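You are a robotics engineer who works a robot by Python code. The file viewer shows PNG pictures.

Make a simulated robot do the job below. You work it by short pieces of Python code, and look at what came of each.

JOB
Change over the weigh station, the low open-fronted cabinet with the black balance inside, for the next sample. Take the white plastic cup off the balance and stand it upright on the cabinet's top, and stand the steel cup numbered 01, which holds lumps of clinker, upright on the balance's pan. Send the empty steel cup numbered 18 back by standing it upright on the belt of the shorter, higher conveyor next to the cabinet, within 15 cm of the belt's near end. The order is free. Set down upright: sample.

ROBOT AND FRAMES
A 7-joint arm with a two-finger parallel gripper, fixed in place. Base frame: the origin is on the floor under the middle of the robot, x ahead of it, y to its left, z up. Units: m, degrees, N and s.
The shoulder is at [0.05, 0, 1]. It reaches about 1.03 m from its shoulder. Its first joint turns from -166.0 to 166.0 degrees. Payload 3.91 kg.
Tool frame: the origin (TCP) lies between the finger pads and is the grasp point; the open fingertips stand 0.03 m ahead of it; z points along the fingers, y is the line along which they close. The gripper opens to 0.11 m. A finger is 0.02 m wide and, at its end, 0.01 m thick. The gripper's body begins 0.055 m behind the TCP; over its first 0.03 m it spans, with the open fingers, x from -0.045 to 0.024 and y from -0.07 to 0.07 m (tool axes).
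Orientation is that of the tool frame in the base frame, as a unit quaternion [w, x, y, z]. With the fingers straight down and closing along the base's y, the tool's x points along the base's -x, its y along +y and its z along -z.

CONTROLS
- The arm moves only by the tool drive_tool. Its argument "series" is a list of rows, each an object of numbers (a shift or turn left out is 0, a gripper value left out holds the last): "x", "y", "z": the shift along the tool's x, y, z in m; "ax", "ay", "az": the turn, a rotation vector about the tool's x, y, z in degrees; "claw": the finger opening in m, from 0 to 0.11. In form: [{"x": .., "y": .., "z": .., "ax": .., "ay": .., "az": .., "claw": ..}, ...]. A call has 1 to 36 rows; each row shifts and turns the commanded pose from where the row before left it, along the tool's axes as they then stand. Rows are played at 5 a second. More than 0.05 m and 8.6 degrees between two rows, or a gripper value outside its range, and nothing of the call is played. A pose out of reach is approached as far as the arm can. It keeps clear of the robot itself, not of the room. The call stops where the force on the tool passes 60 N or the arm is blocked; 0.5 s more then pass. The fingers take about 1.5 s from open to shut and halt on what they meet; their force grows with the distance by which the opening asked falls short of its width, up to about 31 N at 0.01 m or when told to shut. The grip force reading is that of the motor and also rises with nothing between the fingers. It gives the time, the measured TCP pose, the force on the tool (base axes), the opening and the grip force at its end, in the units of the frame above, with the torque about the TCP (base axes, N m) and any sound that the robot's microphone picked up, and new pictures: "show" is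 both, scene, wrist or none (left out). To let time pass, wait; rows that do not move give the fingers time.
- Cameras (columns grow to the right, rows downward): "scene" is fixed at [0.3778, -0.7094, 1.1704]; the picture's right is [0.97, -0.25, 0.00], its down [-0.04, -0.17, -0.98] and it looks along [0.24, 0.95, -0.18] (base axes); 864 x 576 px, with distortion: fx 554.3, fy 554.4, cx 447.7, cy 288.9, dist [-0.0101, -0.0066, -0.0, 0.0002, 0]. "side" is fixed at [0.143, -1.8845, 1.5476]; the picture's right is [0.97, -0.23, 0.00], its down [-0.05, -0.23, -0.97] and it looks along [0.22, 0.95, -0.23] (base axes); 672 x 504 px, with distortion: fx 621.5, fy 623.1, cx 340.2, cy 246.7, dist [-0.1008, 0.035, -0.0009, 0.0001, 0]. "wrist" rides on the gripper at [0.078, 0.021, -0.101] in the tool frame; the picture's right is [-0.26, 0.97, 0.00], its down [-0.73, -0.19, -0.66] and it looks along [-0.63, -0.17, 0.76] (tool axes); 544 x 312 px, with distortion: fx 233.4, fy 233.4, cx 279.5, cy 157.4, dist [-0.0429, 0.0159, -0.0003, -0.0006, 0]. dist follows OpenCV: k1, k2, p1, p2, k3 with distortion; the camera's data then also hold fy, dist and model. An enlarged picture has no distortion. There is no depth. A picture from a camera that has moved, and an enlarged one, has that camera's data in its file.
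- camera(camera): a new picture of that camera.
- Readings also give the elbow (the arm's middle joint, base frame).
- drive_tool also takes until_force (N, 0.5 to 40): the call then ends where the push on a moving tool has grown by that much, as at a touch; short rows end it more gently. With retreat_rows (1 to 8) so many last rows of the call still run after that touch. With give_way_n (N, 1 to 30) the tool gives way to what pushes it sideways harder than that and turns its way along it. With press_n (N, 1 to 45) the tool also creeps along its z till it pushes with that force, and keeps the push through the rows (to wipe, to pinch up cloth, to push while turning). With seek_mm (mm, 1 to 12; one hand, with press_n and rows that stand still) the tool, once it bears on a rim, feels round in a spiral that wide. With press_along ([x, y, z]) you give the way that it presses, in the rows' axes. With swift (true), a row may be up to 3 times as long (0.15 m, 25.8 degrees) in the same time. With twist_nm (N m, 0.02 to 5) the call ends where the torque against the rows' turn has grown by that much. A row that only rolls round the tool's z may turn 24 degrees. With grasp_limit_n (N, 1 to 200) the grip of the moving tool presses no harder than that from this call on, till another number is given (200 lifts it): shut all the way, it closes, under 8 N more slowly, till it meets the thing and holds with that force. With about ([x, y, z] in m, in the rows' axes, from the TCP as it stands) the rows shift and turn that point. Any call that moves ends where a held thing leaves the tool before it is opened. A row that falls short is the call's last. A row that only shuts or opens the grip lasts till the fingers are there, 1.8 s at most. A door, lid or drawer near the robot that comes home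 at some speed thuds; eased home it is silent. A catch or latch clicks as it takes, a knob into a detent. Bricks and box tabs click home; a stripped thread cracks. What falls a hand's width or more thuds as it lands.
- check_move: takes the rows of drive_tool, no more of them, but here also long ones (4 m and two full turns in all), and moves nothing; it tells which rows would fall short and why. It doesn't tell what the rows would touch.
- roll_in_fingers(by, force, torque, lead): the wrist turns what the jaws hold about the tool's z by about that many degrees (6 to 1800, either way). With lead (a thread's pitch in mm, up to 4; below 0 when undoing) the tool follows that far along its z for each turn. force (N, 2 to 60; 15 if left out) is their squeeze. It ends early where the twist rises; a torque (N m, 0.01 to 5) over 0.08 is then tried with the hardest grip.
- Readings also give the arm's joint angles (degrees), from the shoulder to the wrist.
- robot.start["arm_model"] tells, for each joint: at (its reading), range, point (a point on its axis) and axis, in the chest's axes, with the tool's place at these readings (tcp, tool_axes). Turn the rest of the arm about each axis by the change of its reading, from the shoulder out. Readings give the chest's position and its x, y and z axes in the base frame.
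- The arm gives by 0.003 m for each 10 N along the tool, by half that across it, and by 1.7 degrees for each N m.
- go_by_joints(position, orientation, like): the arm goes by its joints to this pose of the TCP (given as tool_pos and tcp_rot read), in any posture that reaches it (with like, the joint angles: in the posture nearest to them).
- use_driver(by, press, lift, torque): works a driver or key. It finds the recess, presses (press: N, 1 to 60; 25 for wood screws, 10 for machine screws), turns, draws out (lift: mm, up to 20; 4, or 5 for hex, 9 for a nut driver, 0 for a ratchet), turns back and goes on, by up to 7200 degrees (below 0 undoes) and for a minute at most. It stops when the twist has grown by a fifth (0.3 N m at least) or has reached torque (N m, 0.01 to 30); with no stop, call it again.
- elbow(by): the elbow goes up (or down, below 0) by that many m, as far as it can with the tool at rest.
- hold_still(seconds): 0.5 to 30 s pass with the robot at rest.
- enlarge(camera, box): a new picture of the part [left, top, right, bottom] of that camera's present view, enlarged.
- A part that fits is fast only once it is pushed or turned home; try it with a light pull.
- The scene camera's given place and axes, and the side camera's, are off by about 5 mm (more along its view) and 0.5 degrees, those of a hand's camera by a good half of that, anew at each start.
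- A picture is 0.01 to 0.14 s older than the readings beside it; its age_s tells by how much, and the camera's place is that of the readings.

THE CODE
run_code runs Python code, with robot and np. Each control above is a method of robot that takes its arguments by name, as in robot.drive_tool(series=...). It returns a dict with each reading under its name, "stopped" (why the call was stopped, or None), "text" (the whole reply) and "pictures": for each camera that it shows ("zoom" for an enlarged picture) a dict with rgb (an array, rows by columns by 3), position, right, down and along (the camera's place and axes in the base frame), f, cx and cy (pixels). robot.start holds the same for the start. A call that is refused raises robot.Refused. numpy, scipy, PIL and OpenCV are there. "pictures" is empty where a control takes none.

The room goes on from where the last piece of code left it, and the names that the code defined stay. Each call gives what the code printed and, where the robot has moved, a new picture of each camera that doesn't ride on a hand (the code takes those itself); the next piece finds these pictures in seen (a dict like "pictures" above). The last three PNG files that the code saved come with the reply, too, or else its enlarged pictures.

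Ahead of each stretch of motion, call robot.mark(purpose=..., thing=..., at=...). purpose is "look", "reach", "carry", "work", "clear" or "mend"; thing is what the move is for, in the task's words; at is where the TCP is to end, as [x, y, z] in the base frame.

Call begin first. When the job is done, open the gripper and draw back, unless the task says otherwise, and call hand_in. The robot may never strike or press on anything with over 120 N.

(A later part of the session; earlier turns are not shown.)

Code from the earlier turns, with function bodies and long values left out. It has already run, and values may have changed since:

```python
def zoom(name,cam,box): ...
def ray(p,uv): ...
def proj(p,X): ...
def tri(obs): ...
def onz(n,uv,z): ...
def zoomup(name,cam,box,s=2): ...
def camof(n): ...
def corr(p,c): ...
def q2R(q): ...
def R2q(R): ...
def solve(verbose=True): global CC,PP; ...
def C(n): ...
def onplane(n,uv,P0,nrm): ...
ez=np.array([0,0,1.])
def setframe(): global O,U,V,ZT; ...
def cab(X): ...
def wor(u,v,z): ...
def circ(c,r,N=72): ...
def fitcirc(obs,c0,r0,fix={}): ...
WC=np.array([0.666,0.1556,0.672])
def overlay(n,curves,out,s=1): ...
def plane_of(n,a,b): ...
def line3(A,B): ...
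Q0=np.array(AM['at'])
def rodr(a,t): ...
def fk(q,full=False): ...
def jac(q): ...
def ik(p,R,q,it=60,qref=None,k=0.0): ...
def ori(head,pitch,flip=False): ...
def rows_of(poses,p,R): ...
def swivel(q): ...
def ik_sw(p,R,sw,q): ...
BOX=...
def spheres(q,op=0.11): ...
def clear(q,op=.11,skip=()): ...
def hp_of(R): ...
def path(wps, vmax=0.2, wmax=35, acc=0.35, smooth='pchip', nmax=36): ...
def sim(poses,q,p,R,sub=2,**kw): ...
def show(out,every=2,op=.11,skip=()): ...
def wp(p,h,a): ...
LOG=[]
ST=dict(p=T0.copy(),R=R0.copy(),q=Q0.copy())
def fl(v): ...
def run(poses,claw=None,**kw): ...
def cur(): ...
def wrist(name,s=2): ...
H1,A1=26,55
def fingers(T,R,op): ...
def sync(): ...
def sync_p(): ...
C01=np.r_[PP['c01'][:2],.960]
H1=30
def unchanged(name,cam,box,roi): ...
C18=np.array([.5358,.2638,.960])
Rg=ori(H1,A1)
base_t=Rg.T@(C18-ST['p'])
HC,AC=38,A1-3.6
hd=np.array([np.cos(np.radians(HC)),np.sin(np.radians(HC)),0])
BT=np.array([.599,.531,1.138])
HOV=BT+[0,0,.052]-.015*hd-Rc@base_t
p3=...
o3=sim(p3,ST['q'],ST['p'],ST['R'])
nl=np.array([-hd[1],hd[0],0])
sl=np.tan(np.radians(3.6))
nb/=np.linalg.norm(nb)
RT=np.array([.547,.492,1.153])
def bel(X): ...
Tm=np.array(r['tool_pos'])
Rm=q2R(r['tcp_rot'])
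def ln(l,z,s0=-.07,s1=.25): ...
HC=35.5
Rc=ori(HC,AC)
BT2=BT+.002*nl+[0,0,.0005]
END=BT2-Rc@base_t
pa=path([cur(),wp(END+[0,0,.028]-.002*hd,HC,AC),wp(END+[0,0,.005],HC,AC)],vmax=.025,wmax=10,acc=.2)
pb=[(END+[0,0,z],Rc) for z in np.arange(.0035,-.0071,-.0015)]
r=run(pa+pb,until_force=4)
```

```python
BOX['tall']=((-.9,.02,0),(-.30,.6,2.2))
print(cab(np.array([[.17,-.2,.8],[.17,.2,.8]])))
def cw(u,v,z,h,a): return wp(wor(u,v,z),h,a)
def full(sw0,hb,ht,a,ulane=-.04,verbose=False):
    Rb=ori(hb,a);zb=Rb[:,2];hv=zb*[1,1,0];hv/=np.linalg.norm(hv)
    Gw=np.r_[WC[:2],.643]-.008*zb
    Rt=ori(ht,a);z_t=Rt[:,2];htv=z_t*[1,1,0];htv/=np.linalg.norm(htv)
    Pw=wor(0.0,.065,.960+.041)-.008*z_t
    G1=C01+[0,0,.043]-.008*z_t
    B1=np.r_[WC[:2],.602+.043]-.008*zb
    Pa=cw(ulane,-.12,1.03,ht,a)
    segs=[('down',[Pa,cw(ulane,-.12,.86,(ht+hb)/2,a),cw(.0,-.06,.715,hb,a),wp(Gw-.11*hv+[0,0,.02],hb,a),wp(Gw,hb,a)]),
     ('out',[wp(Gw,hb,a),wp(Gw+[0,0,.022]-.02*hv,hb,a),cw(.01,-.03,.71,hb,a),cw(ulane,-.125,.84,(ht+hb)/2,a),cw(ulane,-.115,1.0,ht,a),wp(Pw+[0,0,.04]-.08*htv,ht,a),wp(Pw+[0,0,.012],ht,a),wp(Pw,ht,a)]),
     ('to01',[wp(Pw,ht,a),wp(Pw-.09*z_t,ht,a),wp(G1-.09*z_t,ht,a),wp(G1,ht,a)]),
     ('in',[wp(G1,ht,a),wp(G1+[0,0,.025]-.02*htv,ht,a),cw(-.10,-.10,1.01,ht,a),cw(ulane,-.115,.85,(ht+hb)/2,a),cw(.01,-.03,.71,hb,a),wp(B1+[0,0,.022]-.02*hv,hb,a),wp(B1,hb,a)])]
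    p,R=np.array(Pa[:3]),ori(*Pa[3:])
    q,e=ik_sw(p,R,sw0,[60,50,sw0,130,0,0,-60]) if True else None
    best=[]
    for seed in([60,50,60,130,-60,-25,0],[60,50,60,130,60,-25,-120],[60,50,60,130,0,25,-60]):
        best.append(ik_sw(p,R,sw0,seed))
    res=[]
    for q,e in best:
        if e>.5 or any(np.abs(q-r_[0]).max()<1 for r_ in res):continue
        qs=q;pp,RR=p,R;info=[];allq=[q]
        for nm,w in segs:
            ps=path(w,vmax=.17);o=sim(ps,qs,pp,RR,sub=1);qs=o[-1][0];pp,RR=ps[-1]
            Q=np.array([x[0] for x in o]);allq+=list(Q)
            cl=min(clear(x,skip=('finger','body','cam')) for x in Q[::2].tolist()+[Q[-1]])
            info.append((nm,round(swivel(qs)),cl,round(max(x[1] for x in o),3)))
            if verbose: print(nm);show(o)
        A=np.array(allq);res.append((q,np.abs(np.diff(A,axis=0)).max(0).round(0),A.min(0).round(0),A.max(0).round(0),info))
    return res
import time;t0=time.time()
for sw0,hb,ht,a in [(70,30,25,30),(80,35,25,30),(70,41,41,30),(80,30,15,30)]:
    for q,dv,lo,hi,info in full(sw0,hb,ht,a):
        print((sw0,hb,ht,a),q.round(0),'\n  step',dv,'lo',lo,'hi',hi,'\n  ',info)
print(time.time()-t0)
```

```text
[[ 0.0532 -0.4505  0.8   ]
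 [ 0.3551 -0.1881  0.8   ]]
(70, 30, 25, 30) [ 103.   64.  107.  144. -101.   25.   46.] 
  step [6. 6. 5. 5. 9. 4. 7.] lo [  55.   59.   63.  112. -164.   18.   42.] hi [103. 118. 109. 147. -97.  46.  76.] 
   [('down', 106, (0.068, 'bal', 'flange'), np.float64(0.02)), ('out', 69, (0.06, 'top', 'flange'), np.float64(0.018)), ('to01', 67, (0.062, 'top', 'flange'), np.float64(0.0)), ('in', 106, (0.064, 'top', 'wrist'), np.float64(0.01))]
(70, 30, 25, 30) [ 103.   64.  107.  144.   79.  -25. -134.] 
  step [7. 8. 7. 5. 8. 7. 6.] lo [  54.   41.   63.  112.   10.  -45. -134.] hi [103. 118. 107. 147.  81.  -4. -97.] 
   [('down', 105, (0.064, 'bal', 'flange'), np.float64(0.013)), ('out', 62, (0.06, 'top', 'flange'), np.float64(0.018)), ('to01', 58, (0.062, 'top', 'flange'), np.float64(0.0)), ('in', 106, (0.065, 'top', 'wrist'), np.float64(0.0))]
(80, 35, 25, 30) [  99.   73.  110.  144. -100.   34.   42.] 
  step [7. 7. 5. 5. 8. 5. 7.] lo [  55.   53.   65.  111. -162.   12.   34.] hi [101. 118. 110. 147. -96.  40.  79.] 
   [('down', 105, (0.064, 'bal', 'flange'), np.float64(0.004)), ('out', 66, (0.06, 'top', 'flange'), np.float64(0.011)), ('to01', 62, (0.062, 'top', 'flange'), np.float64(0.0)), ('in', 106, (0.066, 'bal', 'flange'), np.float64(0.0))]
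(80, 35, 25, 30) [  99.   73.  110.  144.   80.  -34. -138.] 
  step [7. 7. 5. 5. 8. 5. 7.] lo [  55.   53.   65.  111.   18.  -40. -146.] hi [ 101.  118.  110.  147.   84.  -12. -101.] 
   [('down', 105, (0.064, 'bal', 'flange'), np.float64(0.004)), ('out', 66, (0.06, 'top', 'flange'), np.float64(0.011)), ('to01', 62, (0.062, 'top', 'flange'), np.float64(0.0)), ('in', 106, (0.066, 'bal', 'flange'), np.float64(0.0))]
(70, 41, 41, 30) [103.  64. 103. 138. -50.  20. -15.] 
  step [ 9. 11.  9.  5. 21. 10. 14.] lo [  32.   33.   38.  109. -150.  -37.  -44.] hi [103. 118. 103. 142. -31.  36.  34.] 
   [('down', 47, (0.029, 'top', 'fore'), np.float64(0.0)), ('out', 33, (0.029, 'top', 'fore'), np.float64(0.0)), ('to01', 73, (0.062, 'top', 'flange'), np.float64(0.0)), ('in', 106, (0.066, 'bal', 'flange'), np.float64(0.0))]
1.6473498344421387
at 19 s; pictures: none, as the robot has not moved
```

```python
for sw0 in(15,30,40,50):
  for hb,ht,a in [(30,25,30),(22,20,30),(41,41,30)]:
    for q,dv,lo,hi,info in full(sw0,hb,ht,a,ulane=-.06):
        print((sw0,hb,ht,a),q.round(0),'step',dv.max(),'lo',lo,'hi',hi,'\n    ',[(n,s,c[0],float(e)) for n,s,c,e in info])
```

```text
(15, 30, 25, 30) [116.  14.  94. 142. -83. -29.  42.] step 16.0 lo [ 25. -21.  31. 112. -83. -54. -42.] hi [118.  75. 117. 145. -17.  -2.  49.] 
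     [('down', 41, 0.008, 0.0), ('out', -20, 0.009, 0.0), ('to01', 25, 0.062, 0.0), ('in', 40, 0.006, 0.0)]
(15, 30, 25, 30) [ 116.   14.   94.  142.   97.   29. -138.] step 26.0 lo [ -35.   -5.  -49.  112.   97.   25. -172.] hi [ 116.   66.   94.  145.  158.   85. -122.] 
     [('down', -14, -0.047, 0.002), ('out', -6, -0.047, 0.0), ('to01', -18, 0.062, 0.0), ('in', -16, -0.047, 0.0)]
(15, 22, 20, 30) [-60. -14. -80. 143. -72. -26.  36.] step 20.0 lo [-156.  -77. -147.  113.  -72.  -63.  -46.] hi [-60.  17. -55. 147.  -7.  -8.  43.] 
     [('down', 44, 0.005, 0.004), ('out', -16, 0.005, 0.007), ('to01', 23, 0.062, 0.0), ('in', 42, 0.001, 0.0)]
(15, 22, 20, 30) [ 120.   14.  100.  143.  108.   26. -144.] step 29.0 lo [ -28.   -6.  -43.  113.  108.   21. -172.] hi [ 120.   65.  100.  147.  164.   83. -125.] 
     [('down', -7, -0.047, 0.036), ('out', -4, -0.047, 0.03), ('to01', -14, 0.062, 0.0), ('in', -7, -0.047, 0.03)]
(15, 41, 41, 30) [  99.   15.   74.  135. -105.  -42.   51.] step 15.0 lo [  30.   15.   36.  109. -150.  -42.  -40.] hi [ 99. 118.  90. 139. -32.  37.  72.] 
     [('down', 44, 0.024, 0.0), ('out', 25, 0.025, 0.0), ('to01', 34, 0.062, 0.0), ('in', 106, 0.066, 0.0)]
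(15, 41, 41, 30) [  99.   15.   74.  135.   75.   42. -129.] step 33.0 lo [ -43.    3.  -60.  109.   75.   19. -172.] hi [  99.   68.   74.  139.  145.   87. -121.] 
     [('down', -20, -0.047, 0.009), ('out', -15, -0.047, 0.0), ('to01', -27, 0.062, 0.0), ('in', -21, -0.047, 0.0)]
(30, 30, 25, 30) [112.  28.  97. 142. -82. -15.  37.] step 18.0 lo [ 25. -23.  32. 112. -82. -53. -43.] hi [116.  75. 114. 145. -17.  -2.  51.] 
     [('down', 42, 0.009, 0.0), ('out', -22, 0.01, 0.0), ('to01', 25, 0.062, 0.0), ('in', 40, 0.006, 0.0)]
(30, 30, 25, 30) [ 112.   28.   97.  142.   98.   15. -143.] step 26.0 lo [ -35.   -5.  -49.  112.   98.   15. -172.] hi [ 112.   66.   97.  145.  158.   85. -122.] 
     [('down', -14, -0.047, 0.002), ('out', -6, -0.047, 0.0), ('to01', -18, 0.062, 0.0), ('in', -16, -0.047, 0.0)]
(30, 22, 20, 30) [113.  28. 100. 143. -58. -12.  17.] step 18.0 lo [ 23. -17.  33. 113. -58. -63. -45.] hi [121.  76. 126. 147.  -7.  -8.  42.] 
     [('down', 44, 0.004, 0.004), ('out', -15, 0.004, 0.007), ('to01', 22, 0.062, 0.0), ('in', 42, -0.001, 0.0)]
(30, 22, 20, 30) [ 113.   28.  100.  143.  122.   12. -163.] step 29.0 lo [ -28.   -6.  -43.  113.  108.   12. -172.] hi [ 113.   65.  100.  147.  164.   83. -125.] 
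     [('down', -7, -0.047, 0.036), ('out', -4, -0.047, 0.03), ('to01', -14, 0.062, 0.0), ('in', -7, -0.047, 0.03)]
(30, 41, 41, 30) [ 105.   28.   86.  135. -117.  -29.   59.] step 19.0 lo [  56.   27.   61.  109. -150.  -29.   26.] hi [105. 118.  95. 139. -95.  35.  74.] 
     [('down', 106, 0.064, 0.0), ('out', 61, 0.06, 0.0), ('to01', 35, 0.062, 0.0), ('in', 106, 0.066, 0.0)]
(30, 41, 41, 30) [ 105.   28.   86.  135.   63.   29. -121.] step 19.0 lo [  56.   27.   61.  109.   30.  -35. -154.] hi [ 105.  118.   95.  139.   85.   29. -106.] 
     [('down', 106, 0.064, 0.0), ('out', 61, 0.06, 0.0), ('to01', 35, 0.062, 0.0), ('in', 106, 0.066, 0.0)]
(40, 30, 25, 30) [110.  37.  98. 142. -73.  -6.  25.] step 24.0 lo [ 25. -23.  32. 112. -84. -53. -43.] hi [115.  75. 113. 145. -17.  -6.  54.] 
     [('down', 42, 0.01, 0.0), ('out', -23, 0.011, 0.0), ('to01', 24, 0.062, 0.0), ('in', 39, 0.005, 0.0)]
(40, 30, 25, 30) [ 110.   37.   98.  142.  107.    6. -155.] step 26.0 lo [ -35.   -5.  -49.  112.  102.    6. -172.] hi [ 110.   66.   98.  145.  158.   85. -122.] 
     [('down', -14, -0.047, 0.002), ('out', -6, -0.047, 0.0), ('to01', -18, 0.062, 0.0), ('in', -16, -0.047, 0.0)]
(40, 22, 20, 30) [110.  37. 101. 143.  -9.  -6. -34.] step 20.0 lo [ 30.  14.  41. 113. -26. -59. -62.] hi [110.  85. 112. 147.   5.  -6. -14.] 
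     [('down', 60, 0.036, 0.004), ('out', 19, 0.036, 0.007), ('to01', 29, 0.062, 0.0), ('in', 52, 0.021, 0.0)]
(40, 41, 41, 30) [ 106.   37.   91.  135. -132.  -21.   72.] step 9.0 lo [  54.   32.   61.  109. -158.  -26.   39.] hi [ 106.  115.   96.  139. -117.   32.   78.] 
     [('down', 97, 0.064, 0.0), ('out', 54, 0.06, 0.0), ('to01', 37, 0.062, 0.0), ('in', 101, 0.066, 0.0)]
(40, 41, 41, 30) [ 106.   37.   91.  135.   48.   21. -108.] step 9.0 lo [  54.   32.   61.  109.   22.  -32. -141.] hi [ 106.  115.   96.  139.   63.   26. -102.] 
     [('down', 97, 0.064, 0.0), ('out', 54, 0.06, 0.0), ('to01', 37, 0.062, 0.0), ('in', 101, 0.066, 0.0)]
(50, 30, 25, 30) [ 107.   46.  101.  142. -111.    4.   60.] step 9.0 lo [  55.   46.   63.  112. -164.    4.   43.] hi [107. 118. 108. 145. -97.  46.  77.] 
     [('down', 106, 0.068, 0.02), ('out', 68, 0.06, 0.009), ('to01', 65, 0.062, 0.0), ('in', 106, 0.068, 0.01)]
(50, 30, 25, 30) [ 107.   46.  101.  142.   69.   -4. -120.] step 8.0 lo [  54.   40.   62.  112.   10.  -45. -129.] hi [107. 118. 107. 145.  76.  -3. -96.] 
     [('down', 105, 0.064, 0.0), ('out', 61, 0.06, 0.0), ('to01', 57, 0.062, 0.0), ('in', 106, 0.066, 0.0)]
(50, 22, 20, 30) [107.  46. 102. 143.  52. -11. -99.] step 8.0 lo [  51.   42.   59.  113.   -1.  -55. -110.] hi [107. 115. 107. 147.  60. -11. -84.] 
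     [('down', 101, 0.036, 0.004), ('out', 54, 0.047, 0.007), ('to01', 53, 0.062, 0.0), ('in', 101, 0.051, 0.0)]
(50, 41, 41, 30) [ 105.   46.   95.  136. -159.  -16.   97.] step 8.0 lo [  53.   35.   60.  109. -164.  -23.   49.] hi [ 105.  110.   96.  139. -128.   30.   97.] 
     [('down', 92, 0.064, 0.0), ('out', 51, 0.06, 0.0), ('to01', 40, 0.062, 0.0), ('in', 95, 0.066, 0.0)]
(50, 41, 41, 30) [105.  46.  95. 135.  21.  16. -83.] step 8.0 lo [  49.   40.   57.  109.   -0.  -27. -106.] hi [105. 100.  97. 139.  29.  19. -78.] 
     [('down', 81, 0.064, 0.0), ('out', 47, 0.06, 0.0), ('to01', 46, 0.062, 0.0), ('in', 81, 0.066, 0.0)]
at 19 s; pictures: none, as the robot has not moved
```

```python
for sw0 in(46,52,58):
  for hb,ht,a,ul in [(41,41,30,-.06),(41,41,30,-.03),(38,38,30,-.05),(36,41,30,-.04),(41,41,33,-.04)]:
    for q,dv,lo,hi,info in full(sw0,hb,ht,a,ulane=ul):
        if q[6]<0: print((sw0,hb,ht,a,ul),q.round(0),'step',dv.max(),'lo',lo,'hi',hi,[(s,c[0],float(e)) for n,s,c,e in info])
sync_p()
RET=ST['p']-.085*Rc[:,2]+[0,0,.01]
qr,_=ik(RET,Rc,ST['q']);print(qr)
for tgt,sw in [((-.05,-.12,1.03),52),((-.05,-.12,.9),62),((-.02,-.10,.76),75)]:
    qa,e=ik_sw(wor(*tgt),ori(41,30),sw,[105,46,95,135,21,16,-83]);print(tgt,qa.round(0),e)
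    for t in np.linspace(0,1,11):
        q=qr+(qa-qr)*t;p,R=fk(q);l=RET+(wor(*tgt)-RET)*np.clip((p-RET)@(wor(*tgt)-RET)/np.sum((wor(*tgt)-RET)**2),0,1)
        print('  ',p.round(2),cab(p).round(2),round(np.linalg.norm(p-l),2),clear(q))
```

```text
(46, 41, 41, 30, -0.06) [105.  43.  93. 135.  34.  18. -95.] step 8.0 lo [  51.   38.   59.  109.   10.  -28. -121.] hi [105. 106.  97. 139.  43.  21. -91.] [(88, 0.064, 0.0), (49, 0.06, 0.0), (42, 0.062, 0.0), (89, 0.066, 0.0)]
(46, 41, 41, 30, -0.03) [108.  42.  97. 140.  37.  15. -96.] step 8.0 lo [  52.   38.   59.  109.   11.  -28. -123.] hi [108. 106.  97. 144.  45.  22. -92.] [(89, 0.064, 0.0), (49, 0.06, 0.0), (42, 0.062, 0.0), (90, 0.066, 0.0)]
(46, 38, 38, 30, -0.05) [107.  42.  96. 138.  37.  13. -95.] step 8.0 lo [  52.   38.   59.  110.    9.  -32. -121.] hi [107. 108.  99. 142.  46.  18. -92.] [(91, 0.064, 0.0), (50, 0.06, 0.0), (42, 0.062, 0.0), (93, 0.066, 0.0)]
(46, 36, 41, 30, -0.04) [107.  42.  96. 138.  36.  16. -96.] step 8.0 lo [  52.   38.   60.  110.    8.  -35. -121.] hi [107. 110.  97. 143.  45.  22. -92.] [(93, 0.064, 0.0), (49, 0.06, 0.0), (42, 0.062, 0.0), (95, 0.066, 0.0)]
(46, 41, 41, 33, -0.04) [107.  42.  97. 137.  22.  16. -82.] step 8.0 lo [  46.   35.   56.  109.    2.  -27. -104.] hi [107.  96.  97. 142.  30.  22. -76.] [(76, 0.068, 0.0), (42, 0.057, 0.0), (42, 0.067, 0.0), (76, 0.057, 0.0)]
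(52, 41, 41, 30, -0.06) [105.  48.  95. 135.  14.  15. -77.] step 8.0 lo [ 47.  41.  55. 109.  -6. -27. -98.] hi [105.  97.  97. 139.  22.  18. -70.] [(77, 0.064, 0.0), (46, 0.06, 0.0), (47, 0.062, 0.0), (77, 0.066, 0.0)]
(52, 41, 41, 30, -0.03) [107.  48.  99. 140.  14.  13. -74.] step 8.0 lo [ 47.  41.  55. 109.  -8. -26. -96.] hi [107.  96.  99. 144.  20.  18. -69.] [(76, 0.064, 0.0), (45, 0.06, 0.0), (48, 0.062, 0.0), (76, 0.066, 0.0)]
(52, 38, 38, 30, -0.05) [106.  48.  98. 138.  10.  11. -70.] step 8.0 lo [ 46.  39.  54. 110. -10. -31. -91.] hi [106.  96.  99. 142.  18.  14. -63.] [(75, 0.064, 0.0), (43, 0.06, 0.0), (47, 0.062, 0.0), (75, 0.066, 0.0)]
(52, 36, 41, 30, -0.04) [106.  48.  98. 138.  14.  13. -75.] step 8.0 lo [ 47.  41.  55. 110.  -7. -34. -96.] hi [106.  98.  98. 143.  21.  18. -69.] [(79, 0.064, 0.0), (46, 0.06, 0.0), (47, 0.062, 0.0), (79, 0.066, 0.0)]
(52, 41, 41, 33, -0.04) [106.  48.  99. 137.   0.  15. -61.] step 8.0 lo [ 41.  37.  51. 109. -16. -28. -80.] hi [106.  88.  99. 142.   7.  20. -52.] [(64, 0.05, 0.0), (40, 0.049, 0.0), (47, 0.067, 0.0), (64, 0.043, 0.0)]
(58, 41, 41, 30, -0.06) [104.  53.  97. 135.  -9.  15. -55.] step 8.0 lo [ 42.  40.  50. 109. -25. -29. -74.] hi [104.  89.  98. 139.  -3.  18. -45.] [(65, 0.062, 0.0), (43, 0.06, 0.0), (53, 0.062, 0.0), (64, 0.054, 0.0)]
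(58, 41, 41, 30, -0.03) [106.  53. 100. 140. -14.  13. -48.] step 8.0 lo [ 40.  40.  49. 109. -30. -30. -68.] hi [106.  87. 100. 144.  -9.  18. -38.] [(62, 0.056, 0.0), (42, 0.055, 0.0), (54, 0.062, 0.0), (61, 0.049, 0.0)]
(58, 38, 38, 30, -0.05) [105.  53.  99. 138. -21.  12. -41.] step 9.0 lo [ 37.  36.  46. 110. -35. -36. -62.] hi [105.  85.  99. 142. -15.  15. -29.] [(58, 0.048, 0.0), (38, 0.047, 0.0), (52, 0.062, 0.0), (56, 0.042, 0.0)]
(58, 36, 41, 30, -0.04) [105.  53.  99. 138. -12.  13. -50.] step 8.0 lo [ 39.  40.  48. 110. -26. -37. -70.] hi [105.  88.  99. 143.  -7.  18. -41.] [(63, 0.056, 0.0), (42, 0.054, 0.0), (54, 0.062, 0.0), (61, 0.048, 0.0)]
(58, 41, 41, 33, -0.04) [105.  53. 101. 137. -22.  16. -40.] step 8.0 lo [ 35.  37.  45. 109. -37. -32. -59.] hi [105.  81. 101. 142. -18.  22. -28.] [(53, 0.032, 0.0), (39, 0.031, 0.0), (54, 0.067, 0.0), (52, 0.027, 0.0)]
[-33.8984  20.1565  19.1143  68.8429 -18.7159  55.1618  19.8373]
(-0.05, -0.12, 1.03) [106.  48.  96. 137.  14.  14. -76.] 8.881784197001252e-13
   [0.55 0.5  1.27] [0.33 0.29 1.27] 0.0 (0.146, 'table', 'finger')
   [0.6  0.44 1.2 ] [0.25 0.29 1.2 ] 0.08 (0.066, 'switch', 'finger')
   [0.63 0.37 1.13] [0.18 0.27 1.13] 0.13 (0.001, 'switch', 'finger')
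   [0.65 0.3  1.07] [0.12 0.24 1.07] 0.17 (0.007, 'switch', 'finger')
   [0.65 0.23 1.03] [0.06 0.2  1.03] 0.18 (0.032, 'top', 'finger')
   [0.64 0.17 1.01] [0.02 0.15 1.01] 0.18 (0.003, 'top', 'finger')
   [0.62 0.11 0.99] [-0.01  0.1   0.99] 0.16 (-0.01, 'top', 'finger')
   [0.6  0.06 0.99] [-0.03  0.04  0.99] 0.13 (-0.01, 'top', 'finger')
   [0.57 0.01 1.  ] [-0.04 -0.01  1.  ] 0.09 (0.003, 'top', 'finger')
   [ 0.53 -0.03  1.01] [-0.05 -0.07  1.01] 0.05 (0.023, 'top', 'finger')
   [ 0.49 -0.06  1.03] [-0.05 -0.12  1.03] 0.0 (0.071, 'top', 'finger')
(-0.05, -0.12, 0.9) [ 95.  64.  79. 141. -78.   3.  -3.] 3.3306690738754696e-13
   [0.55 0.5  1.27] [0.33 0.29 1.27] 0.0 (0.146, 'table', 'finger')
   [0.63 0.42 1.18] [0.22 0.3  1.18] 0.1 (0.043, 'switch', 'finger')
   [0.68 0.33 1.09] [0.12 0.28 1.09] 0.17 (-0.012, 'switch', 'finger')
   [0.7  0.24 1.01] [0.04 0.24 1.01] 0.2 (0.005, 'top', 'finger')
   [0.7  0.16 0.94] [-0.02  0.19  0.94] 0.22 (-0.012, 'top', 'finger')
   [0.68 0.09 0.88] [-0.06  0.12  0.88] 0.21 (-0.025, 'top', 'body')
   [0.65 0.04 0.85] [-0.08  0.06  0.85] 0.18 (-0.04, 'top', 'flange')
   [ 0.61 -0.    0.83] [-0.08  0.01  0.83] 0.15 (-0.033, 'top', 'flange')
   [ 0.57 -0.03  0.84] [-0.08 -0.04  0.84] 0.11 (-0.003, 'top', 'body')
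   [ 0.53 -0.05  0.86] [-0.07 -0.08  0.86] 0.06 (0.035, 'right', 'finger')
   [ 0.49 -0.06  0.9 ] [-0.05 -0.12  0.9 ] 0.0 (0.048, 'top', 'finger')
(-0.02, -0.1, 0.76) [  88.   86.   63.  140.   25.  -15. -128.] 6.661338147750939e-13
   [0.55 0.5  1.27] [0.33 0.29 1.27] 0.0 (0.146, 'table', 'finger')
   [0.62 0.44 1.15] [0.24 0.31 1.15] 0.1 (0.02, 'switch', 'finger')
   [0.67 0.37 1.03] [0.16 0.3  1.03] 0.17 (-0.017, 'switch', 'body')
   [0.68 0.29 0.93] [0.08 0.26 0.93] 0.2 (-0.012, 'top', 'finger')
   [0.68 0.21 0.85] [0.03 0.2  0.85] 0.2 (-0.04, 'top', 'flange')
   [0.65 0.14 0.78] [-0.    0.14  0.78] 0.19 (-0.055, 'top', 'wrist')
   [0.62 0.09 0.74] [-0.02  0.08  0.74] 0.16 (-0.055, 'top', 'wrist')
   [0.58 0.05 0.72] [-0.02  0.02  0.72] 0.12 (0.022, 'top', 'wrist')
   [0.54 0.02 0.72] [-0.02 -0.02  0.72] 0.09 (0.056, 'right', 'body')
   [ 0.51 -0.    0.73] [-0.02 -0.06  0.73] 0.05 (0.076, 'right', 'finger')
   [ 0.48 -0.03  0.76] [-0.02 -0.1   0.76] 0.0 (0.083, 'right', 'finger')
at 19 s; pictures: none, as the robot has not moved
```

```python
BOX['conv']=((.26,.26,1.08),(.40,.9,1.16));BOX['c18']=((.29,.33,1.13),(.36,.40,1.215));BOX['c01']=((-.176,.046,.96),(-.12,.102,1.033))
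print(cab(BT2))
w0=cur()
for via in [[cw(.2,.05,1.24,36,48),cw(.02,-.08,1.14,41,38),cw(-.05,-.12,1.03,41,30)],
            [cw(.2,.05,1.2,36,40),cw(.0,-.05,1.10,41,30),cw(-.05,-.12,1.03,41,30)],
            [cw(.2,.05,1.24,20,48),cw(.0,-.08,1.14,10,45),cw(-.05,-.12,1.03,41,30)],
            [cw(.2,.05,1.24,50,48),cw(.0,-.08,1.14,60,45),cw(-.05,-.12,1.03,41,30)]]:
    ps=path([w0,wp(RET,HC,AC)]+via,vmax=.2);o=sim(ps,ST['q'],ST['p'],ST['R'],sub=1);show(o,3);print()
```

```text
[0.3255 0.3529 1.1385]
0 [-35.  27.  18.  68. -21.  49.  21.] sw 9 e 0.0 (0.012, 'c18', 'finger')
3 [-34.  19.  19.  70. -18.  55.  20.] sw 8 e 0.0 (0.046, 'c18', 'finger')
6 [-25.   2.  19.  94.  -8.  46.  11.] sw 1 e 0.0 (0.098, 'conv', 'finger')
9 [-21. -12.  10. 110.   7.  41.  -8.] sw -3 e 0.0 (0.167, 'conv', 'finger')
12 [-24. -19.  -8. 121.  21.  37. -33.] sw 4 e 0.0 (0.229, 'left', 'finger')
15 [-34. -21. -33. 129.  36.  35. -66.] sw 16 e 0.0 (0.172, 'c01', 'finger')
18 [ -54.  -20.  -69.  135.   58.   33. -104.] sw 22 e 0.0 (0.109, 'top', 'finger')
21 [ -73.  -27.  -92.  137.   65.   30. -123.] sw 29 e 0.0 (0.071, 'top', 'finger')

0 [-35.  27.  18.  68. -21.  49.  21.] sw 9 e 0.0 (0.012, 'c18', 'finger')
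3 [-34.  20.  19.  70. -18.  55.  20.] sw 8 e 0.0 (0.045, 'c18', 'finger')
6 [-25.   2.  19.  96. -10.  40.  13.] sw 1 e 0.0 (0.085, 'conv', 'finger')
9 [-24. -12.  10. 117.   8.  28.  -7.] sw -3 e 0.0 (0.147, 'conv', 'finger')
12 [-38. -19. -17. 130.  27.  19. -39.] sw 8 e 0.0 (0.192, 'top', 'finger')
15 [-68. -27. -58. 134.  40.  15. -73.] sw 29 e 0.0 (0.135, 'c01', 'finger')
18 [-75. -38. -78. 135.  34.  15. -86.] sw 43 e 0.0 (0.089, 'top', 'finger')
21 [-74. -44. -85. 137.  30.  16. -92.] sw 47 e 0.0 (0.071, 'top', 'finger')

0 [-35.  27.  18.  68. -21.  49.  21.] sw 9 e 0.0 (0.012, 'c18', 'finger')
3 [-34.  19.  19.  71. -18.  55.  20.] sw 8 e 0.0 (0.047, 'c18', 'finger')
6 [-28.   2.  17.  94. -15.  47.  22.] sw 1 e 0.0 (0.096, 'conv', 'finger')
9 [-24. -12.  12. 110. -11.  42.  20.] sw -4 e 0.0 (0.157, 'conv', 'finger')
12 [-22. -19.   1. 121.  -8.  36.  11.] sw 0 e 0.0 (0.226, 'conv', 'finger')
15 [-22. -20. -14. 128.  -4.  27.  -1.] sw 7 e 0.0 (0.182, 'top', 'finger')
18 [-49. -24. -52. 137.   7.  12. -34.] sw 24 e 0.0 (0.11, 'top', 'finger')
21 [-72. -46. -79. 138.  -2.  12. -55.] sw 51 e 0.0 (0.076, 'top', 'finger')
23 [-75. -52. -82. 137.  -4.  14. -59.] sw 57 e 0.0 (0.071, 'top', 'finger')

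0 [-35.  27.  18.  68. -21.  49.  21.] sw 9 e 0.0 (0.012, 'c18', 'finger')
3 [-34.  19.  19.  70. -18.  55.  20.] sw 8 e 0.0 (0.046, 'c18', 'finger')
6 [-22.   2.  20.  94.  -2.  45.   2.] sw 1 e 0.0 (0.101, 'conv', 'finger')
9 [-17. -11.  10. 109.  22.  44. -31.] sw -3 e 0.0 (0.177, 'conv', 'finger')
12 [-18. -15.  -7. 117.  35.  50. -60.] sw 3 e 0.0 (0.232, 'left', 'finger')
15 [-16. -10. -23. 119.  43.  58. -86.] sw 5 e 0.0 (0.168, 'c01', 'finger')
18 [ -11.   -2.  -35.  125.   57.   61. -111.] sw 1 e 0.0 (0.115, 'top', 'finger')
21 [  -7.    4.  -38.  136.   82.   59. -132.] sw -3 e 0.0 (0.073, 'top', 'finger')
22 [  -7.    5.  -38.  137.   84.   59. -134.] sw -3 e 0.0 (0.071, 'top', 'finger')
at 19 s; pictures: none, as the robot has not moved
```

```python
HB,AB=41,30
Rb=ori(HB,AB);zb=Rb[:,2];hv=zb*[1,1,0];hv/=np.linalg.norm(hv)
Gw=np.r_[WC[:2],.643]-.008*zb
PREW=Gw-.12*hv+[0,0,.025]
def route(x):
    return [w0,wp(RET,HC,AC),cw(*x[0:5]),cw(*x[5:10]),cw(x[10],x[11],.97,x[12],x[13]),cw(-.03,-.11,.82,HB,AB),wp(PREW,HB,AB)]
def evalr(x,q0=None,full_=False):
    ps=path(route(x),vmax=.2)
    ps2=path([wp(PREW,HB,AB),wp(Gw+[0,0,.015],HB,AB)],vmax=.2)
    o=sim(ps+ps2,ST['q'] if q0 is None else q0,ST['p'],ST['R'],sub=1,it=8)
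    Q=np.array([a[0] for a in o]);st=np.abs(np.diff(Q,axis=0)).max()
    qe=Q[-1];sw=swivel(qe)
    if full_: return ps,o
    c=(max(0,st-9))*1.0+abs(sw-76)*.15+len(ps)*.3+max(a[1] for a in o)*500+(20 if qe[1]<0 else 0)+np.abs(np.diff(Q,axis=0)).sum()*.01
    if c<40:
        cl=min(clear(q,.085)[0] for q in Q[4:len(ps):2]);c+=max(0,.055-cl)*300
    else: c+=10
    return c
x0=np.array([.2,.15,1.21,36,42, .0,.05,1.10,38,32, -.06,-.12,41,30.])
sig=np.array([.04,.04,.03,8,5,.04,.04,.02,8,4,.02,.01,5,3])
rng=np.random.default_rng(0);t0=time.time()
mu=x0.copy();s=sig.copy()
for it in range(9):
    X=mu+s*rng.standard_normal((60,14));X[0]=mu
    c=np.array([evalr(x)+.25*np.sum(((x-x0)/sig)**2)**.5 for x in X]);i=np.argsort(c)[:10]
    mu=X[i].mean(0);s=.6*X[i].std(0)+.4*s;print(it,c[i[:3]].round(1),round(time.time()-t0))
    if time.time()-t0>80:break
print(mu.round(3),evalr(mu));ps,o=evalr(mu,full_=True);show(o,2,.085)
```

```text
0 [52.5 53.  54. ] 2
1 [50.7 51.1 51.4] 5
2 [50.4 51.1 51.2] 7
3 [50.7 51.4 51.4] 10
4 [50.6 50.7 50.7] 12
5 [50.3 50.3 50.8] 14
6 [50.6 50.6 50.7] 17
7 [50.5 50.6 51.2] 19
8 [49.6 49.6 49.8] 22
[ 0.236  0.105  1.205 37.723 43.795 -0.037  0.04   1.104 34.106 35.857 -0.037 -0.127 41.543 32.172] 51.5501851035692
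0 [-35.  27.  18.  68. -21.  49.  21.] sw 9 e 0.0 (-0.0, 'c18', 'finger')
2 [-35.  24.  19.  66. -20.  54.  20.] sw 9 e 0.0 (0.014, 'c18', 'finger')
4 [-30.  12.  20.  81. -16.  49.  18.] sw 5 e 0.0 (0.064, 'c18', 'finger')
6 [-24.   1.  19.  99.  -7.  38.  10.] sw 0 e 0.0 (0.08, 'conv', 'finger')
8 [-22.  -8.  13. 113.   7.  29.  -6.] sw -3 e 0.0 (0.12, 'conv', 'finger')
10 [-25. -11.   1. 121.  22.  24. -28.] sw 0 e 0.0 (0.153, 'conv', 'finger')
12 [-30.  -9. -15. 122.  40.  23. -52.] sw 3 e 0.0 (0.176, 'switch', 'finger')
14 [-32.  -3. -27. 121.  60.  26. -78.] sw 2 e 0.0 (0.123, 'c01', 'finger')
16 [ -27.    4.  -34.  122.   78.   34. -101.] sw -2 e 0.0 (0.054, 'c01', 'finger')
18 [ -21.    4.  -38.  129.   85.   43. -118.] sw -3 e 0.0 (0.052, 'c01', 'finger')
20 [ -16.    5.  -42.  137.   86.   53. -132.] sw -4 e 0.0 (0.046, 'top', 'finger')
22 [ -10.   16.  -43.  142.   94.   65. -149.] sw -11 e 0.0 (0.053, 'top', 'finger')
24 [  -6.   32.  -38.  143.  106.   74. -162.] sw -19 e 0.0 (0.058, 'top', 'finger')
26 [  -4.   46.  -31.  140.  116.   80. -171.] sw -23 e 0.0 (0.088, 'right', 'finger')
28 [  -7.   55.  -25.  135.  127.   81. -172.] sw -23 e 0.0012 (0.086, 'top', 'fore')
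30 [ -11.   61.  -20.  128.  135.   77. -171.] sw -20 e 0.0 (0.027, 'top', 'fore')
32 [ -12.   63.  -18.  125.  138.   75. -171.] sw -19 e 0.0 (0.006, 'top', 'fore')
34 [ -13.   63.  -17.  122.  139.   72. -169.] sw -18 e 0.0 (-0.009, 'top', 'fore')
36 [ -16.   64.  -15.  114.  142.   65. -165.] sw -15 e 0.0 (-0.047, 'top', 'fore')
38 [ -17.   64.  -14.  110.  143.   62. -164.] sw -15 e 0.0 (-0.047, 'top', 'fore')
at 19 s; pictures: none, as the robot has not moved
```

```python
qa,e=ik_sw(wor(-.05,-.12,1.03),ori(41,30),51,[105,46,95,135,21,16,-83])
TOPW=cw(-.045,-.105,1.14,41,31)
ps=path([cw(-.05,-.12,1.03,41,30),TOPW]);o=sim(ps,qa,wor(-.05,-.12,1.03),ori(41,30));QT=o[-1][0];print(QT.round(1),swivel(QT))
for endw in [cw(.29,.21,1.29,36,46),cw(.26,.16,1.28,36,44),cw(.22,.11,1.25,37,42)]:
    pr=path([w0,wp(ST['p']-.06*Rc[:,2]+[0,0,.005],HC,AC),endw],vmax=.18);qr=sim(pr,ST['q'],ST['p'],ST['R'])[-1][0];print(qr.round(0))
    A=np.array(endw[:3]);B=np.array(TOPW[:3])
    for t in np.linspace(0,1,9):
        q=qr+(QT-qr)*t;p,R=fk(q);l=A+(B-A)*np.clip((p-A)@(B-A)/np.sum((B-A)**2),0,1)
        print('  ',cab(p).round(2),round(np.linalg.norm(p-l),2),np.round(hp_of(R)),clear(q))
```

```text
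[115.5  37.  111.4 128.3  22.1  27.3 -70. ] 43.013719997038116
[-26.   5.  19.  87. -11.  44.  13.]
   [0.29 0.21 1.29] 0.0 [36. 46.] (0.104, 'c18', 'finger')
   [0.22 0.21 1.21] 0.08 [38. 53.] (0.035, 'conv', 'finger')
   [0.16 0.19 1.15] 0.13 [39. 57.] (0.055, 'conv', 'finger')
   [0.1  0.16 1.1 ] 0.15 [41. 58.] (0.086, 'switch', 'finger')
   [0.05 0.12 1.08] 0.16 [42. 56.] (0.079, 'top', 'finger')
   [0.01 0.07 1.07] 0.14 [43. 51.] (0.067, 'c01', 'finger')
   [-0.02  0.01  1.09] 0.11 [44. 44.] (0.045, 'c01', 'finger')
   [-0.04 -0.04  1.11] 0.06 [43. 37.] (0.082, 'c01', 'finger')
   [-0.04 -0.11  1.14] 0.0 [41. 31.] (0.152, 'c01', 'finger')
[-22.  -3.  17.  98.  -3.  39.   5.]
   [0.26 0.16 1.28] 0.0 [36. 44.] (0.119, 'conv', 'finger')
   [0.2  0.17 1.2 ] 0.07 [37. 51.] (0.067, 'conv', 'finger')
   [0.15 0.15 1.14] 0.13 [38. 56.] (0.091, 'switch', 'finger')
   [0.1  0.13 1.09] 0.16 [40. 58.] (0.093, 'top', 'finger')
   [0.06 0.09 1.06] 0.16 [41. 57.] (0.062, 'top', 'finger')
   [0.02 0.05 1.05] 0.15 [42. 53.] (0.055, 'top', 'finger')
   [-0.01  0.    1.07] 0.12 [43. 46.] (0.049, 'c01', 'finger')
   [-0.03 -0.05  1.1 ] 0.06 [43. 38.] (0.08, 'c01', 'finger')
   [-0.04 -0.11  1.14] 0.0 [41. 31.] (0.152, 'c01', 'finger')
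[-21.  -9.  10. 110.  10.  32. -11.]
   [0.22 0.11 1.25] 0.0 [37. 42.] (0.138, 'conv', 'finger')
   [0.18 0.12 1.18] 0.07 [37. 49.] (0.114, 'conv', 'finger')
   [0.13 0.11 1.11] 0.13 [38. 55.] (0.118, 'left', 'finger')
   [0.09 0.09 1.06] 0.16 [39. 59.] (0.067, 'top', 'finger')
   [0.06 0.06 1.03] 0.17 [40. 58.] (0.035, 'top', 'finger')
   [0.03 0.03 1.03] 0.16 [41. 54.] (0.03, 'top', 'finger')
   [-0.   -0.01  1.05] 0.13 [42. 47.] (0.05, 'top', 'finger')
   [-0.03 -0.05  1.09] 0.07 [43. 39.] (0.079, 'c01', 'finger')
   [-0.04 -0.11  1.14] 0.0 [41. 31.] (0.152, 'c01', 'finger')
at 19 s; pictures: none, as the robot has not moved
```

```python
PA=cw(-.05,-.12,1.03,41,30)
RET0=wp(ST['p']-.06*Rc[:,2]+[0,0,.005],HC,AC)
def pair(x,verbose=False):
    s_=cw(*x[:5]);e_=cw(*x[5:10])
    pr=path([w0,RET0,s_],vmax=.2);qr,er=sim(pr,ST['q'],ST['p'],ST['R'],sub=1,it=8)[-1]
    ps=path([PA,e_],vmax=.2);o=sim(ps,qa,np.array(PA[:3]),ori(41,30),sub=1,it=8);qt,et=o[-1]
    A=np.array(s_[:3]);B=np.array(e_[:3]);Ps=[];cl=9
    for t in np.linspace(0,1,11):
        q=qr+(qt-qr)*t;p,R=fk(q);Ps.append(p);c=clear(q,.085);cl=min(cl,c[0])
        if verbose: print('  ',cab(p).round(2),np.round(hp_of(R)),c)
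    Ps=np.array(Ps);dip=min(A[2],B[2])-Ps[:,2].min()
    dev=max(np.linalg.norm(np.cross(p-A,B-A))/np.linalg.norm(B-A) for p in Ps)
    L=np.linalg.norm(A-np.array(RET0[:3]))+np.linalg.norm(np.diff(Ps,axis=0),axis=1).sum()+np.linalg.norm(B-np.array(PA[:3]))
    ang=abs(x[3]-HC)+abs(x[4]-AC)+abs(x[8]-x[3])+abs(x[9]-x[4])+abs(x[8]-41)+abs(x[9]-30)
    lin=[np.array(PA[:3])+(B-np.array(PA[:3]))*t for t in(0,.5,1)]
    cl2=min(clear(q,.085)[0] for q,e in o[::2])
    if verbose: print('dip',dip,'dev',dev,'L',L,'cl',cl,cl2,qr.round(0),qt.round(1),swivel(qt));return s_,e_,qt
    return L+.002*ang+max(0,dip-.035)*10+max(0,.065-cl)*10+max(0,.055-cl2)*10+max(0,dev-.16)*5+(er+et)*20+max(0,1.12-B[2])*5
x0=np.array([.29,.24,1.30,36,48, .03,.0,1.15,41,33.]);sig=np.array([.04,.05,.04,6,6,.07,.07,.03,6,5])
mu=x0.copy();s=sig.copy();t0=time.time()
for it in range(14):
    X=mu+s*rng.standard_normal((50,10));X[0]=mu
    c=np.array([pair(x) for x in X]);i=np.argsort(c)[:10]
    mu=X[i].mean(0);s=.6*X[i].std(0)+.4*s
    if time.time()-t0>60:break
print(c[i[:3]],mu.round(3));S_,E_,QT=pair(mu,True)
```

```text
[0.6855 0.6862 0.6863] [ 0.233  0.214  1.256 36.965 50.336  0.086  0.08   1.154 39.68  48.891]
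   [0.23 0.21 1.26] [37. 50.] (0.072, 'conv', 'finger')
   [0.21 0.2  1.24] [38. 51.] (0.066, 'conv', 'finger')
   [0.19 0.19 1.23] [39. 51.] (0.068, 'conv', 'finger')
   [0.17 0.18 1.22] [39. 51.] (0.078, 'conv', 'finger')
   [0.16 0.17 1.21] [40. 50.] (0.093, 'conv', 'finger')
   [0.14 0.15 1.21] [40. 50.] (0.109, 'conv', 'finger')
   [0.13 0.14 1.2 ] [40. 49.] (0.126, 'conv', 'finger')
   [0.12 0.12 1.19] [40. 49.] (0.14, 'switch', 'finger')
   [0.11 0.11 1.18] [40. 49.] (0.148, 'switch', 'finger')
   [0.1  0.09 1.17] [40. 49.] (0.157, 'switch', 'finger')
   [0.09 0.08 1.15] [40. 49.] (0.165, 'top', 'finger')
dip -5.42379474666177e-11 dev 0.01609296633283778 L 0.6320166277686483 cl 0.066 0.07 [-19.   8.  20.  88.  -4.  45.   3.] [110.1   5.  125.4 114.8  23.7  32.4 -41.7] 5.1336122520111624
at 19 s; pictures: none, as the robot has not moved
```

```python
for x in ([.235,.205,1.27,37,49, .02,.01,1.15,40,43],[.24,.21,1.28,37,49, .0,-.02,1.14,41,40],[.24,.21,1.28,37,49, .03,.03,1.14,40,42]):
    print(x);S_,E_,QT=pair(np.array(x),True)
    PREW=Gw-.135*hv+[0,0,.03]
    ps=path([E_,cw(-.05,-.12,1.03,41,30),cw(-.045,-.12,.87,41,30),cw(-.015,-.07,.73,41,30),wp(PREW,41,30)],vmax=.18)
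    ps2=path([wp(PREW,HB,AB),wp(Gw+[0,0,.015],HB,AB)],vmax=.2)
    for k in(0,.002,.005):
        o=sim(ps+ps2,QT,np.array(E_[:3]),ori(*E_[3:]),sub=2,it=3,qref=Q0,k=k)
        Q=np.array([a[0] for a in o]);print(k,Q[-1].round(0),round(swivel(Q[-1])),np.abs(np.diff(Q,axis=0)).max().round(0),min(clear(q) for q in Q[:len(ps)]),clear(Q[-1],skip=('finger','body','cam')))
for L in LOG:
    print(L['q'],[ (sim(L['poses'],L['q0'],*fk(L['q0']),sub=2,it=3,qref=Q0,k=k)[-1][0]-L['q'])[[0,2]].round(1) for k in(0,.002,.005)])
```

```text
[0.235, 0.205, 1.27, 37, 49, 0.02, 0.01, 1.15, 40, 43]
   [0.23 0.2  1.27] [37. 49.] (0.089, 'conv', 'finger')
   [0.2  0.2  1.24] [38. 51.] (0.065, 'conv', 'finger')
   [0.17 0.19 1.21] [39. 52.] (0.065, 'conv', 'finger')
   [0.14 0.17 1.19] [40. 53.] (0.087, 'conv', 'finger')
   [0.12 0.16 1.17] [40. 53.] (0.105, 'switch', 'finger')
   [0.1  0.13 1.16] [41. 52.] (0.119, 'switch', 'finger')
   [0.07 0.11 1.15] [41. 50.] (0.138, 'switch', 'finger')
   [0.06 0.09 1.15] [41. 49.] (0.149, 'c01', 'finger')
   [0.04 0.06 1.15] [41. 47.] (0.137, 'c01', 'finger')
   [0.03 0.04 1.15] [41. 45.] (0.129, 'c01', 'finger')
   [0.02 0.01 1.15] [40. 43.] (0.126, 'c01', 'finger')
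dip 0.0022436763223572243 dev 0.06064937836026868 L 0.6728121843914193 cl 0.065 0.071 [-19.   6.  20.  89.  -3.  45.   2.] [110.5  15.5 117.5 120.9  25.8  29.6 -55.4] 17.477361682737083
0 [ 48.  96.  62. 110.   4. -25. -99.] 78 6.0 (0.048, 'top', 'finger') (0.069, 'top', 'fore')
0.002 [ 44.  90.  57. 110.  -8. -25. -80.] 69 6.0 (0.048, 'top', 'finger') (0.056, 'top', 'fore')
0.005 [ 40.  84.  50. 110. -19. -27. -62.] 59 6.0 (0.048, 'top', 'finger') (0.041, 'top', 'fore')
[0.24, 0.21, 1.28, 37, 49, 0.0, -0.02, 1.14, 41, 40]
   [0.24 0.21 1.28] [37. 49.] (0.096, 'conv', 'finger')
   [0.2  0.21 1.24] [38. 52.] (0.062, 'conv', 'finger')
   [0.17 0.19 1.2 ] [39. 53.] (0.061, 'conv', 'finger')
   [0.13 0.18 1.18] [40. 54.] (0.088, 'switch', 'finger')
   [0.1  0.16 1.15] [41. 54.] (0.097, 'switch', 'finger')
   [0.08 0.13 1.14] [42. 53.] (0.117, 'switch', 'finger')
   [0.05 0.1  1.13] [42. 51.] (0.136, 'top', 'finger')
   [0.04 0.07 1.13] [43. 48.] (0.12, 'c01', 'finger')
   [0.02 0.04 1.13] [42. 45.] (0.109, 'c01', 'finger')
   [0.01 0.01 1.13] [42. 42.] (0.105, 'c01', 'finger')
   [ 0.   -0.02  1.14] [41. 40.] (0.115, 'c01', 'finger')
dip 0.011954351778866945 dev 0.08411986661542448 L 0.7001157794819806 cl 0.061 0.072 [-19.   7.  20.  86.  -4.  46.   3.] [109.2  21.6 113.5 123.9  25.4  27.7 -61. ] 24.797744565309333
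0 [ 48.  96.  62. 110.   4. -25. -99.] 78 6.0 (0.048, 'top', 'finger') (0.069, 'top', 'fore')
0.002 [ 44.  90.  57. 110.  -7. -25. -81.] 69 6.0 (0.048, 'top', 'finger') (0.057, 'top', 'fore')
0.005 [ 40.  84.  51. 110. -19. -27. -63.] 59 6.0 (0.048, 'top', 'finger') (0.043, 'top', 'fore')
[0.24, 0.21, 1.28, 37, 49, 0.03, 0.03, 1.14, 40, 42]
   [0.24 0.21 1.28] [37. 49.] (0.096, 'conv', 'finger')
   [0.21 0.2  1.25] [38. 51.] (0.071, 'conv', 'finger')
   [0.18 0.2  1.22] [40. 52.] (0.062, 'conv', 'finger')
   [0.16 0.18 1.2 ] [40. 52.] (0.076, 'conv', 'finger')
   [0.13 0.17 1.18] [41. 51.] (0.101, 'switch', 'finger')
   [0.11 0.15 1.17] [42. 50.] (0.11, 'switch', 'finger')
   [0.09 0.13 1.16] [42. 49.] (0.126, 'switch', 'finger')
   [0.07 0.1  1.15] [42. 47.] (0.145, 'switch', 'finger')
   [0.05 0.08 1.15] [42. 45.] (0.146, 'c01', 'finger')
   [0.04 0.06 1.14] [41. 44.] (0.134, 'c01', 'finger')
   [0.03 0.03 1.14] [40. 42.] (0.125, 'c01', 'finger')
dip -3.112177182629239e-12 dev 0.05331072236491413 L 0.6695787001890202 cl 0.062 0.071 [-19.   7.  20.  86.  -4.  46.   3.] [103.5  14.5 112.7 121.3  28.3  26.  -56.4] 16.59237745564676
0 [ 48.  96.  62. 110.   3. -24. -98.] 77 5.0 (0.048, 'top', 'finger') (0.068, 'top', 'fore')
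0.002 [ 44.  90.  56. 110.  -8. -25. -79.] 68 6.0 (0.048, 'top', 'finger') (0.056, 'top', 'fore')
0.005 [ 39.  83.  50. 110. -20. -27. -61.] 58 6.0 (0.048, 'top', 'finger') (0.041, 'top', 'fore')
[ -8.1  -2.7   8.4 122.3  13.   26.6 -19.4] [array([0.3, 0.4]), array([0.2, 0.4]), array([0.2, 0.3])]
[ -9.    8.3   9.5 121.6  12.1  15.6 -18.8] [array([-0.5, -0.4]), array([-0.2, -0.1]), array([0. , 0.2])]
[-12.   -1.6  15.4 123.4   4.8  23.5  -6.2] [array([0.1, 0. ]), array([0.2, 0.1]), array([0.4, 0.3])]
[-14.8   7.9  14.3 122.2  -4.1  15.2   2. ] [array([0.4, 0.3]), array([0.3, 0.2]), array([0.1, 0. ])]
[-33.3  25.5  19.7  65.1 -18.7  53.5  16.8] [array([0.4, 0.7]), array([0.1, 0.1]), array([-0.4, -0.6])]
[-34.8  27.5  17.7  68.8 -20.9  48.   21.2] [array([-0.3, -0.3]), array([-1.5, -2.1]), array([-2.8, -4.2])]
at 19 s; pictures: none, as the robot has not moved
```

```python
def cylclear(P,R,op,base,r,h):
    pts=np.array([[x,s*(op/2+t),z] for s in(-1,1) for t in(0,.012) for x in(-.01,0,.01) for z in np.linspace(-.055,.03,18)]+[[x,y,-.055] for x in np.linspace(-.045,.024,8) for y in np.linspace(-.07,.07,15)]+[[.09+a,.024+b,-.116+c] for a in(-.015,.015) for b in(-.015,.015) for c in(-.015,.015)])
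    X=P+pts@R.T-base
    dr=np.linalg.norm(X[:,:2],axis=1)-r;dz=np.maximum(X[:,2]-h,-X[:,2])
    return np.min(np.where((dr<0)&(dz<0),np.maximum(dr,dz),np.hypot(np.maximum(dr,0),np.maximum(dz,0))))
S_,E_,QT=pair(np.array([.235,.205,1.275,37,49, .02,.01,1.15,40,43]),True)
sync_p()
B18=ST['p']+ST['R']@base_t
pr=path([cur(),wp(ST['p']-.04*Rc[:,2]+[0,0,.002],HC,AC),wp(ST['p']-.08*Rc[:,2]+[0,0,.003]-.003*nl,HC,AC),S_],vmax=.17)
print([round(cylclear(P,R,.078,B18,.026,.071),3) for P,R in pr])
cl=np.interp(np.arange(len(pr)),[0,3,len(pr)-1],[.078,.078,.11])
robot.mark(purpose='clear',thing='steel cup 18',at=fl(S_[:3]))
r=run([(ST['p'],ST['R'],.078)]+[(P,R,c) for (P,R),c in zip(pr,cl)])
wrist('w_g')
zoom('s_h3','scene',[364,140,508,236]);
```

```text
[0.23 0.2  1.27] [37. 49.] (0.093, 'conv', 'finger')
   [0.2  0.2  1.24] [38. 51.] (0.069, 'conv', 'finger')
   [0.17 0.19 1.22] [39. 52.] (0.067, 'conv', 'finger')
   [0.14 0.17 1.19] [40. 53.] (0.087, 'conv', 'finger')
   [0.12 0.16 1.18] [40. 53.] (0.106, 'switch', 'finger')
   [0.09 0.14 1.16] [41. 52.] (0.119, 'switch', 'finger')
   [0.07 0.11 1.15] [41. 50.] (0.138, 'switch', 'finger')
   [0.06 0.09 1.15] [41. 49.] (0.149, 'c01', 'finger')
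   [0.04 0.06 1.15] [41. 47.] (0.137, 'c01', 'finger')
   [0.03 0.04 1.15] [41. 45.] (0.129, 'c01', 'finger')
   [0.02 0.01 1.15] [40. 43.] (0.126, 'c01', 'finger')
dip 0.0012012696573366899 dev 0.060880009310390046 L 0.6756023575941371 cl 0.067 0.071 [-19.   6.  20.  88.  -3.  46.   2.] [110.5  15.5 117.5 120.9  25.8  29.6 -55.4] 17.477361682737083
[np.float64(0.013), np.float64(0.013), np.float64(0.022), np.float64(0.042), np.float64(0.054), np.float64(0.07), np.float64(0.089), np.float64(0.104), np.float64(0.109)]
clock: 22.0
tool_pos: [0.5425, 0.3695, 1.2756]
tcp_rot: [0.332, -0.296, 0.889, 0.107]
contact_force: [-0.2, 0.0, 0.6]
wrist_torque: [0.0, -0.04, 0.0]
opening: 0.1098
grip_force: 0.1
joint angles: [-20.4, 5.8, 18.2, 87.7, -4.0, 46.1, 2.8]
elbow: [0.1208, 0.0389, 1.412]
joints allow a turn about the tool's z of: [170.0, -180.0]
chest position: [0.0002, 0.0009, 0.9994]
chest axes: [[1.0, 0.0, 0.0], [0.0, 1.0, 0.0], [0.0, 0.0, 1.0]]
err mm [-3.   2.3  0.6] deg [-0.39 -0.09 -0.3 ] swivel 2.4
s_h3 (576, 864, 3) {'position': array([ 0.3778, -0.7094,  1.1704]), 'right': array([ 0.9694, -0.2455,  0.    ]), 'down': array([-0.0443, -0.1749, -0.9836]), 'along': array([ 0.2415,  0.9535, -0.1804]), 'f': 3319.8, 'cx': 502.0, 'cy': 892.6, 'age_s': 0.021}
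at 22 s; pictures: scene, side, w_g.png, s_h3.png
```

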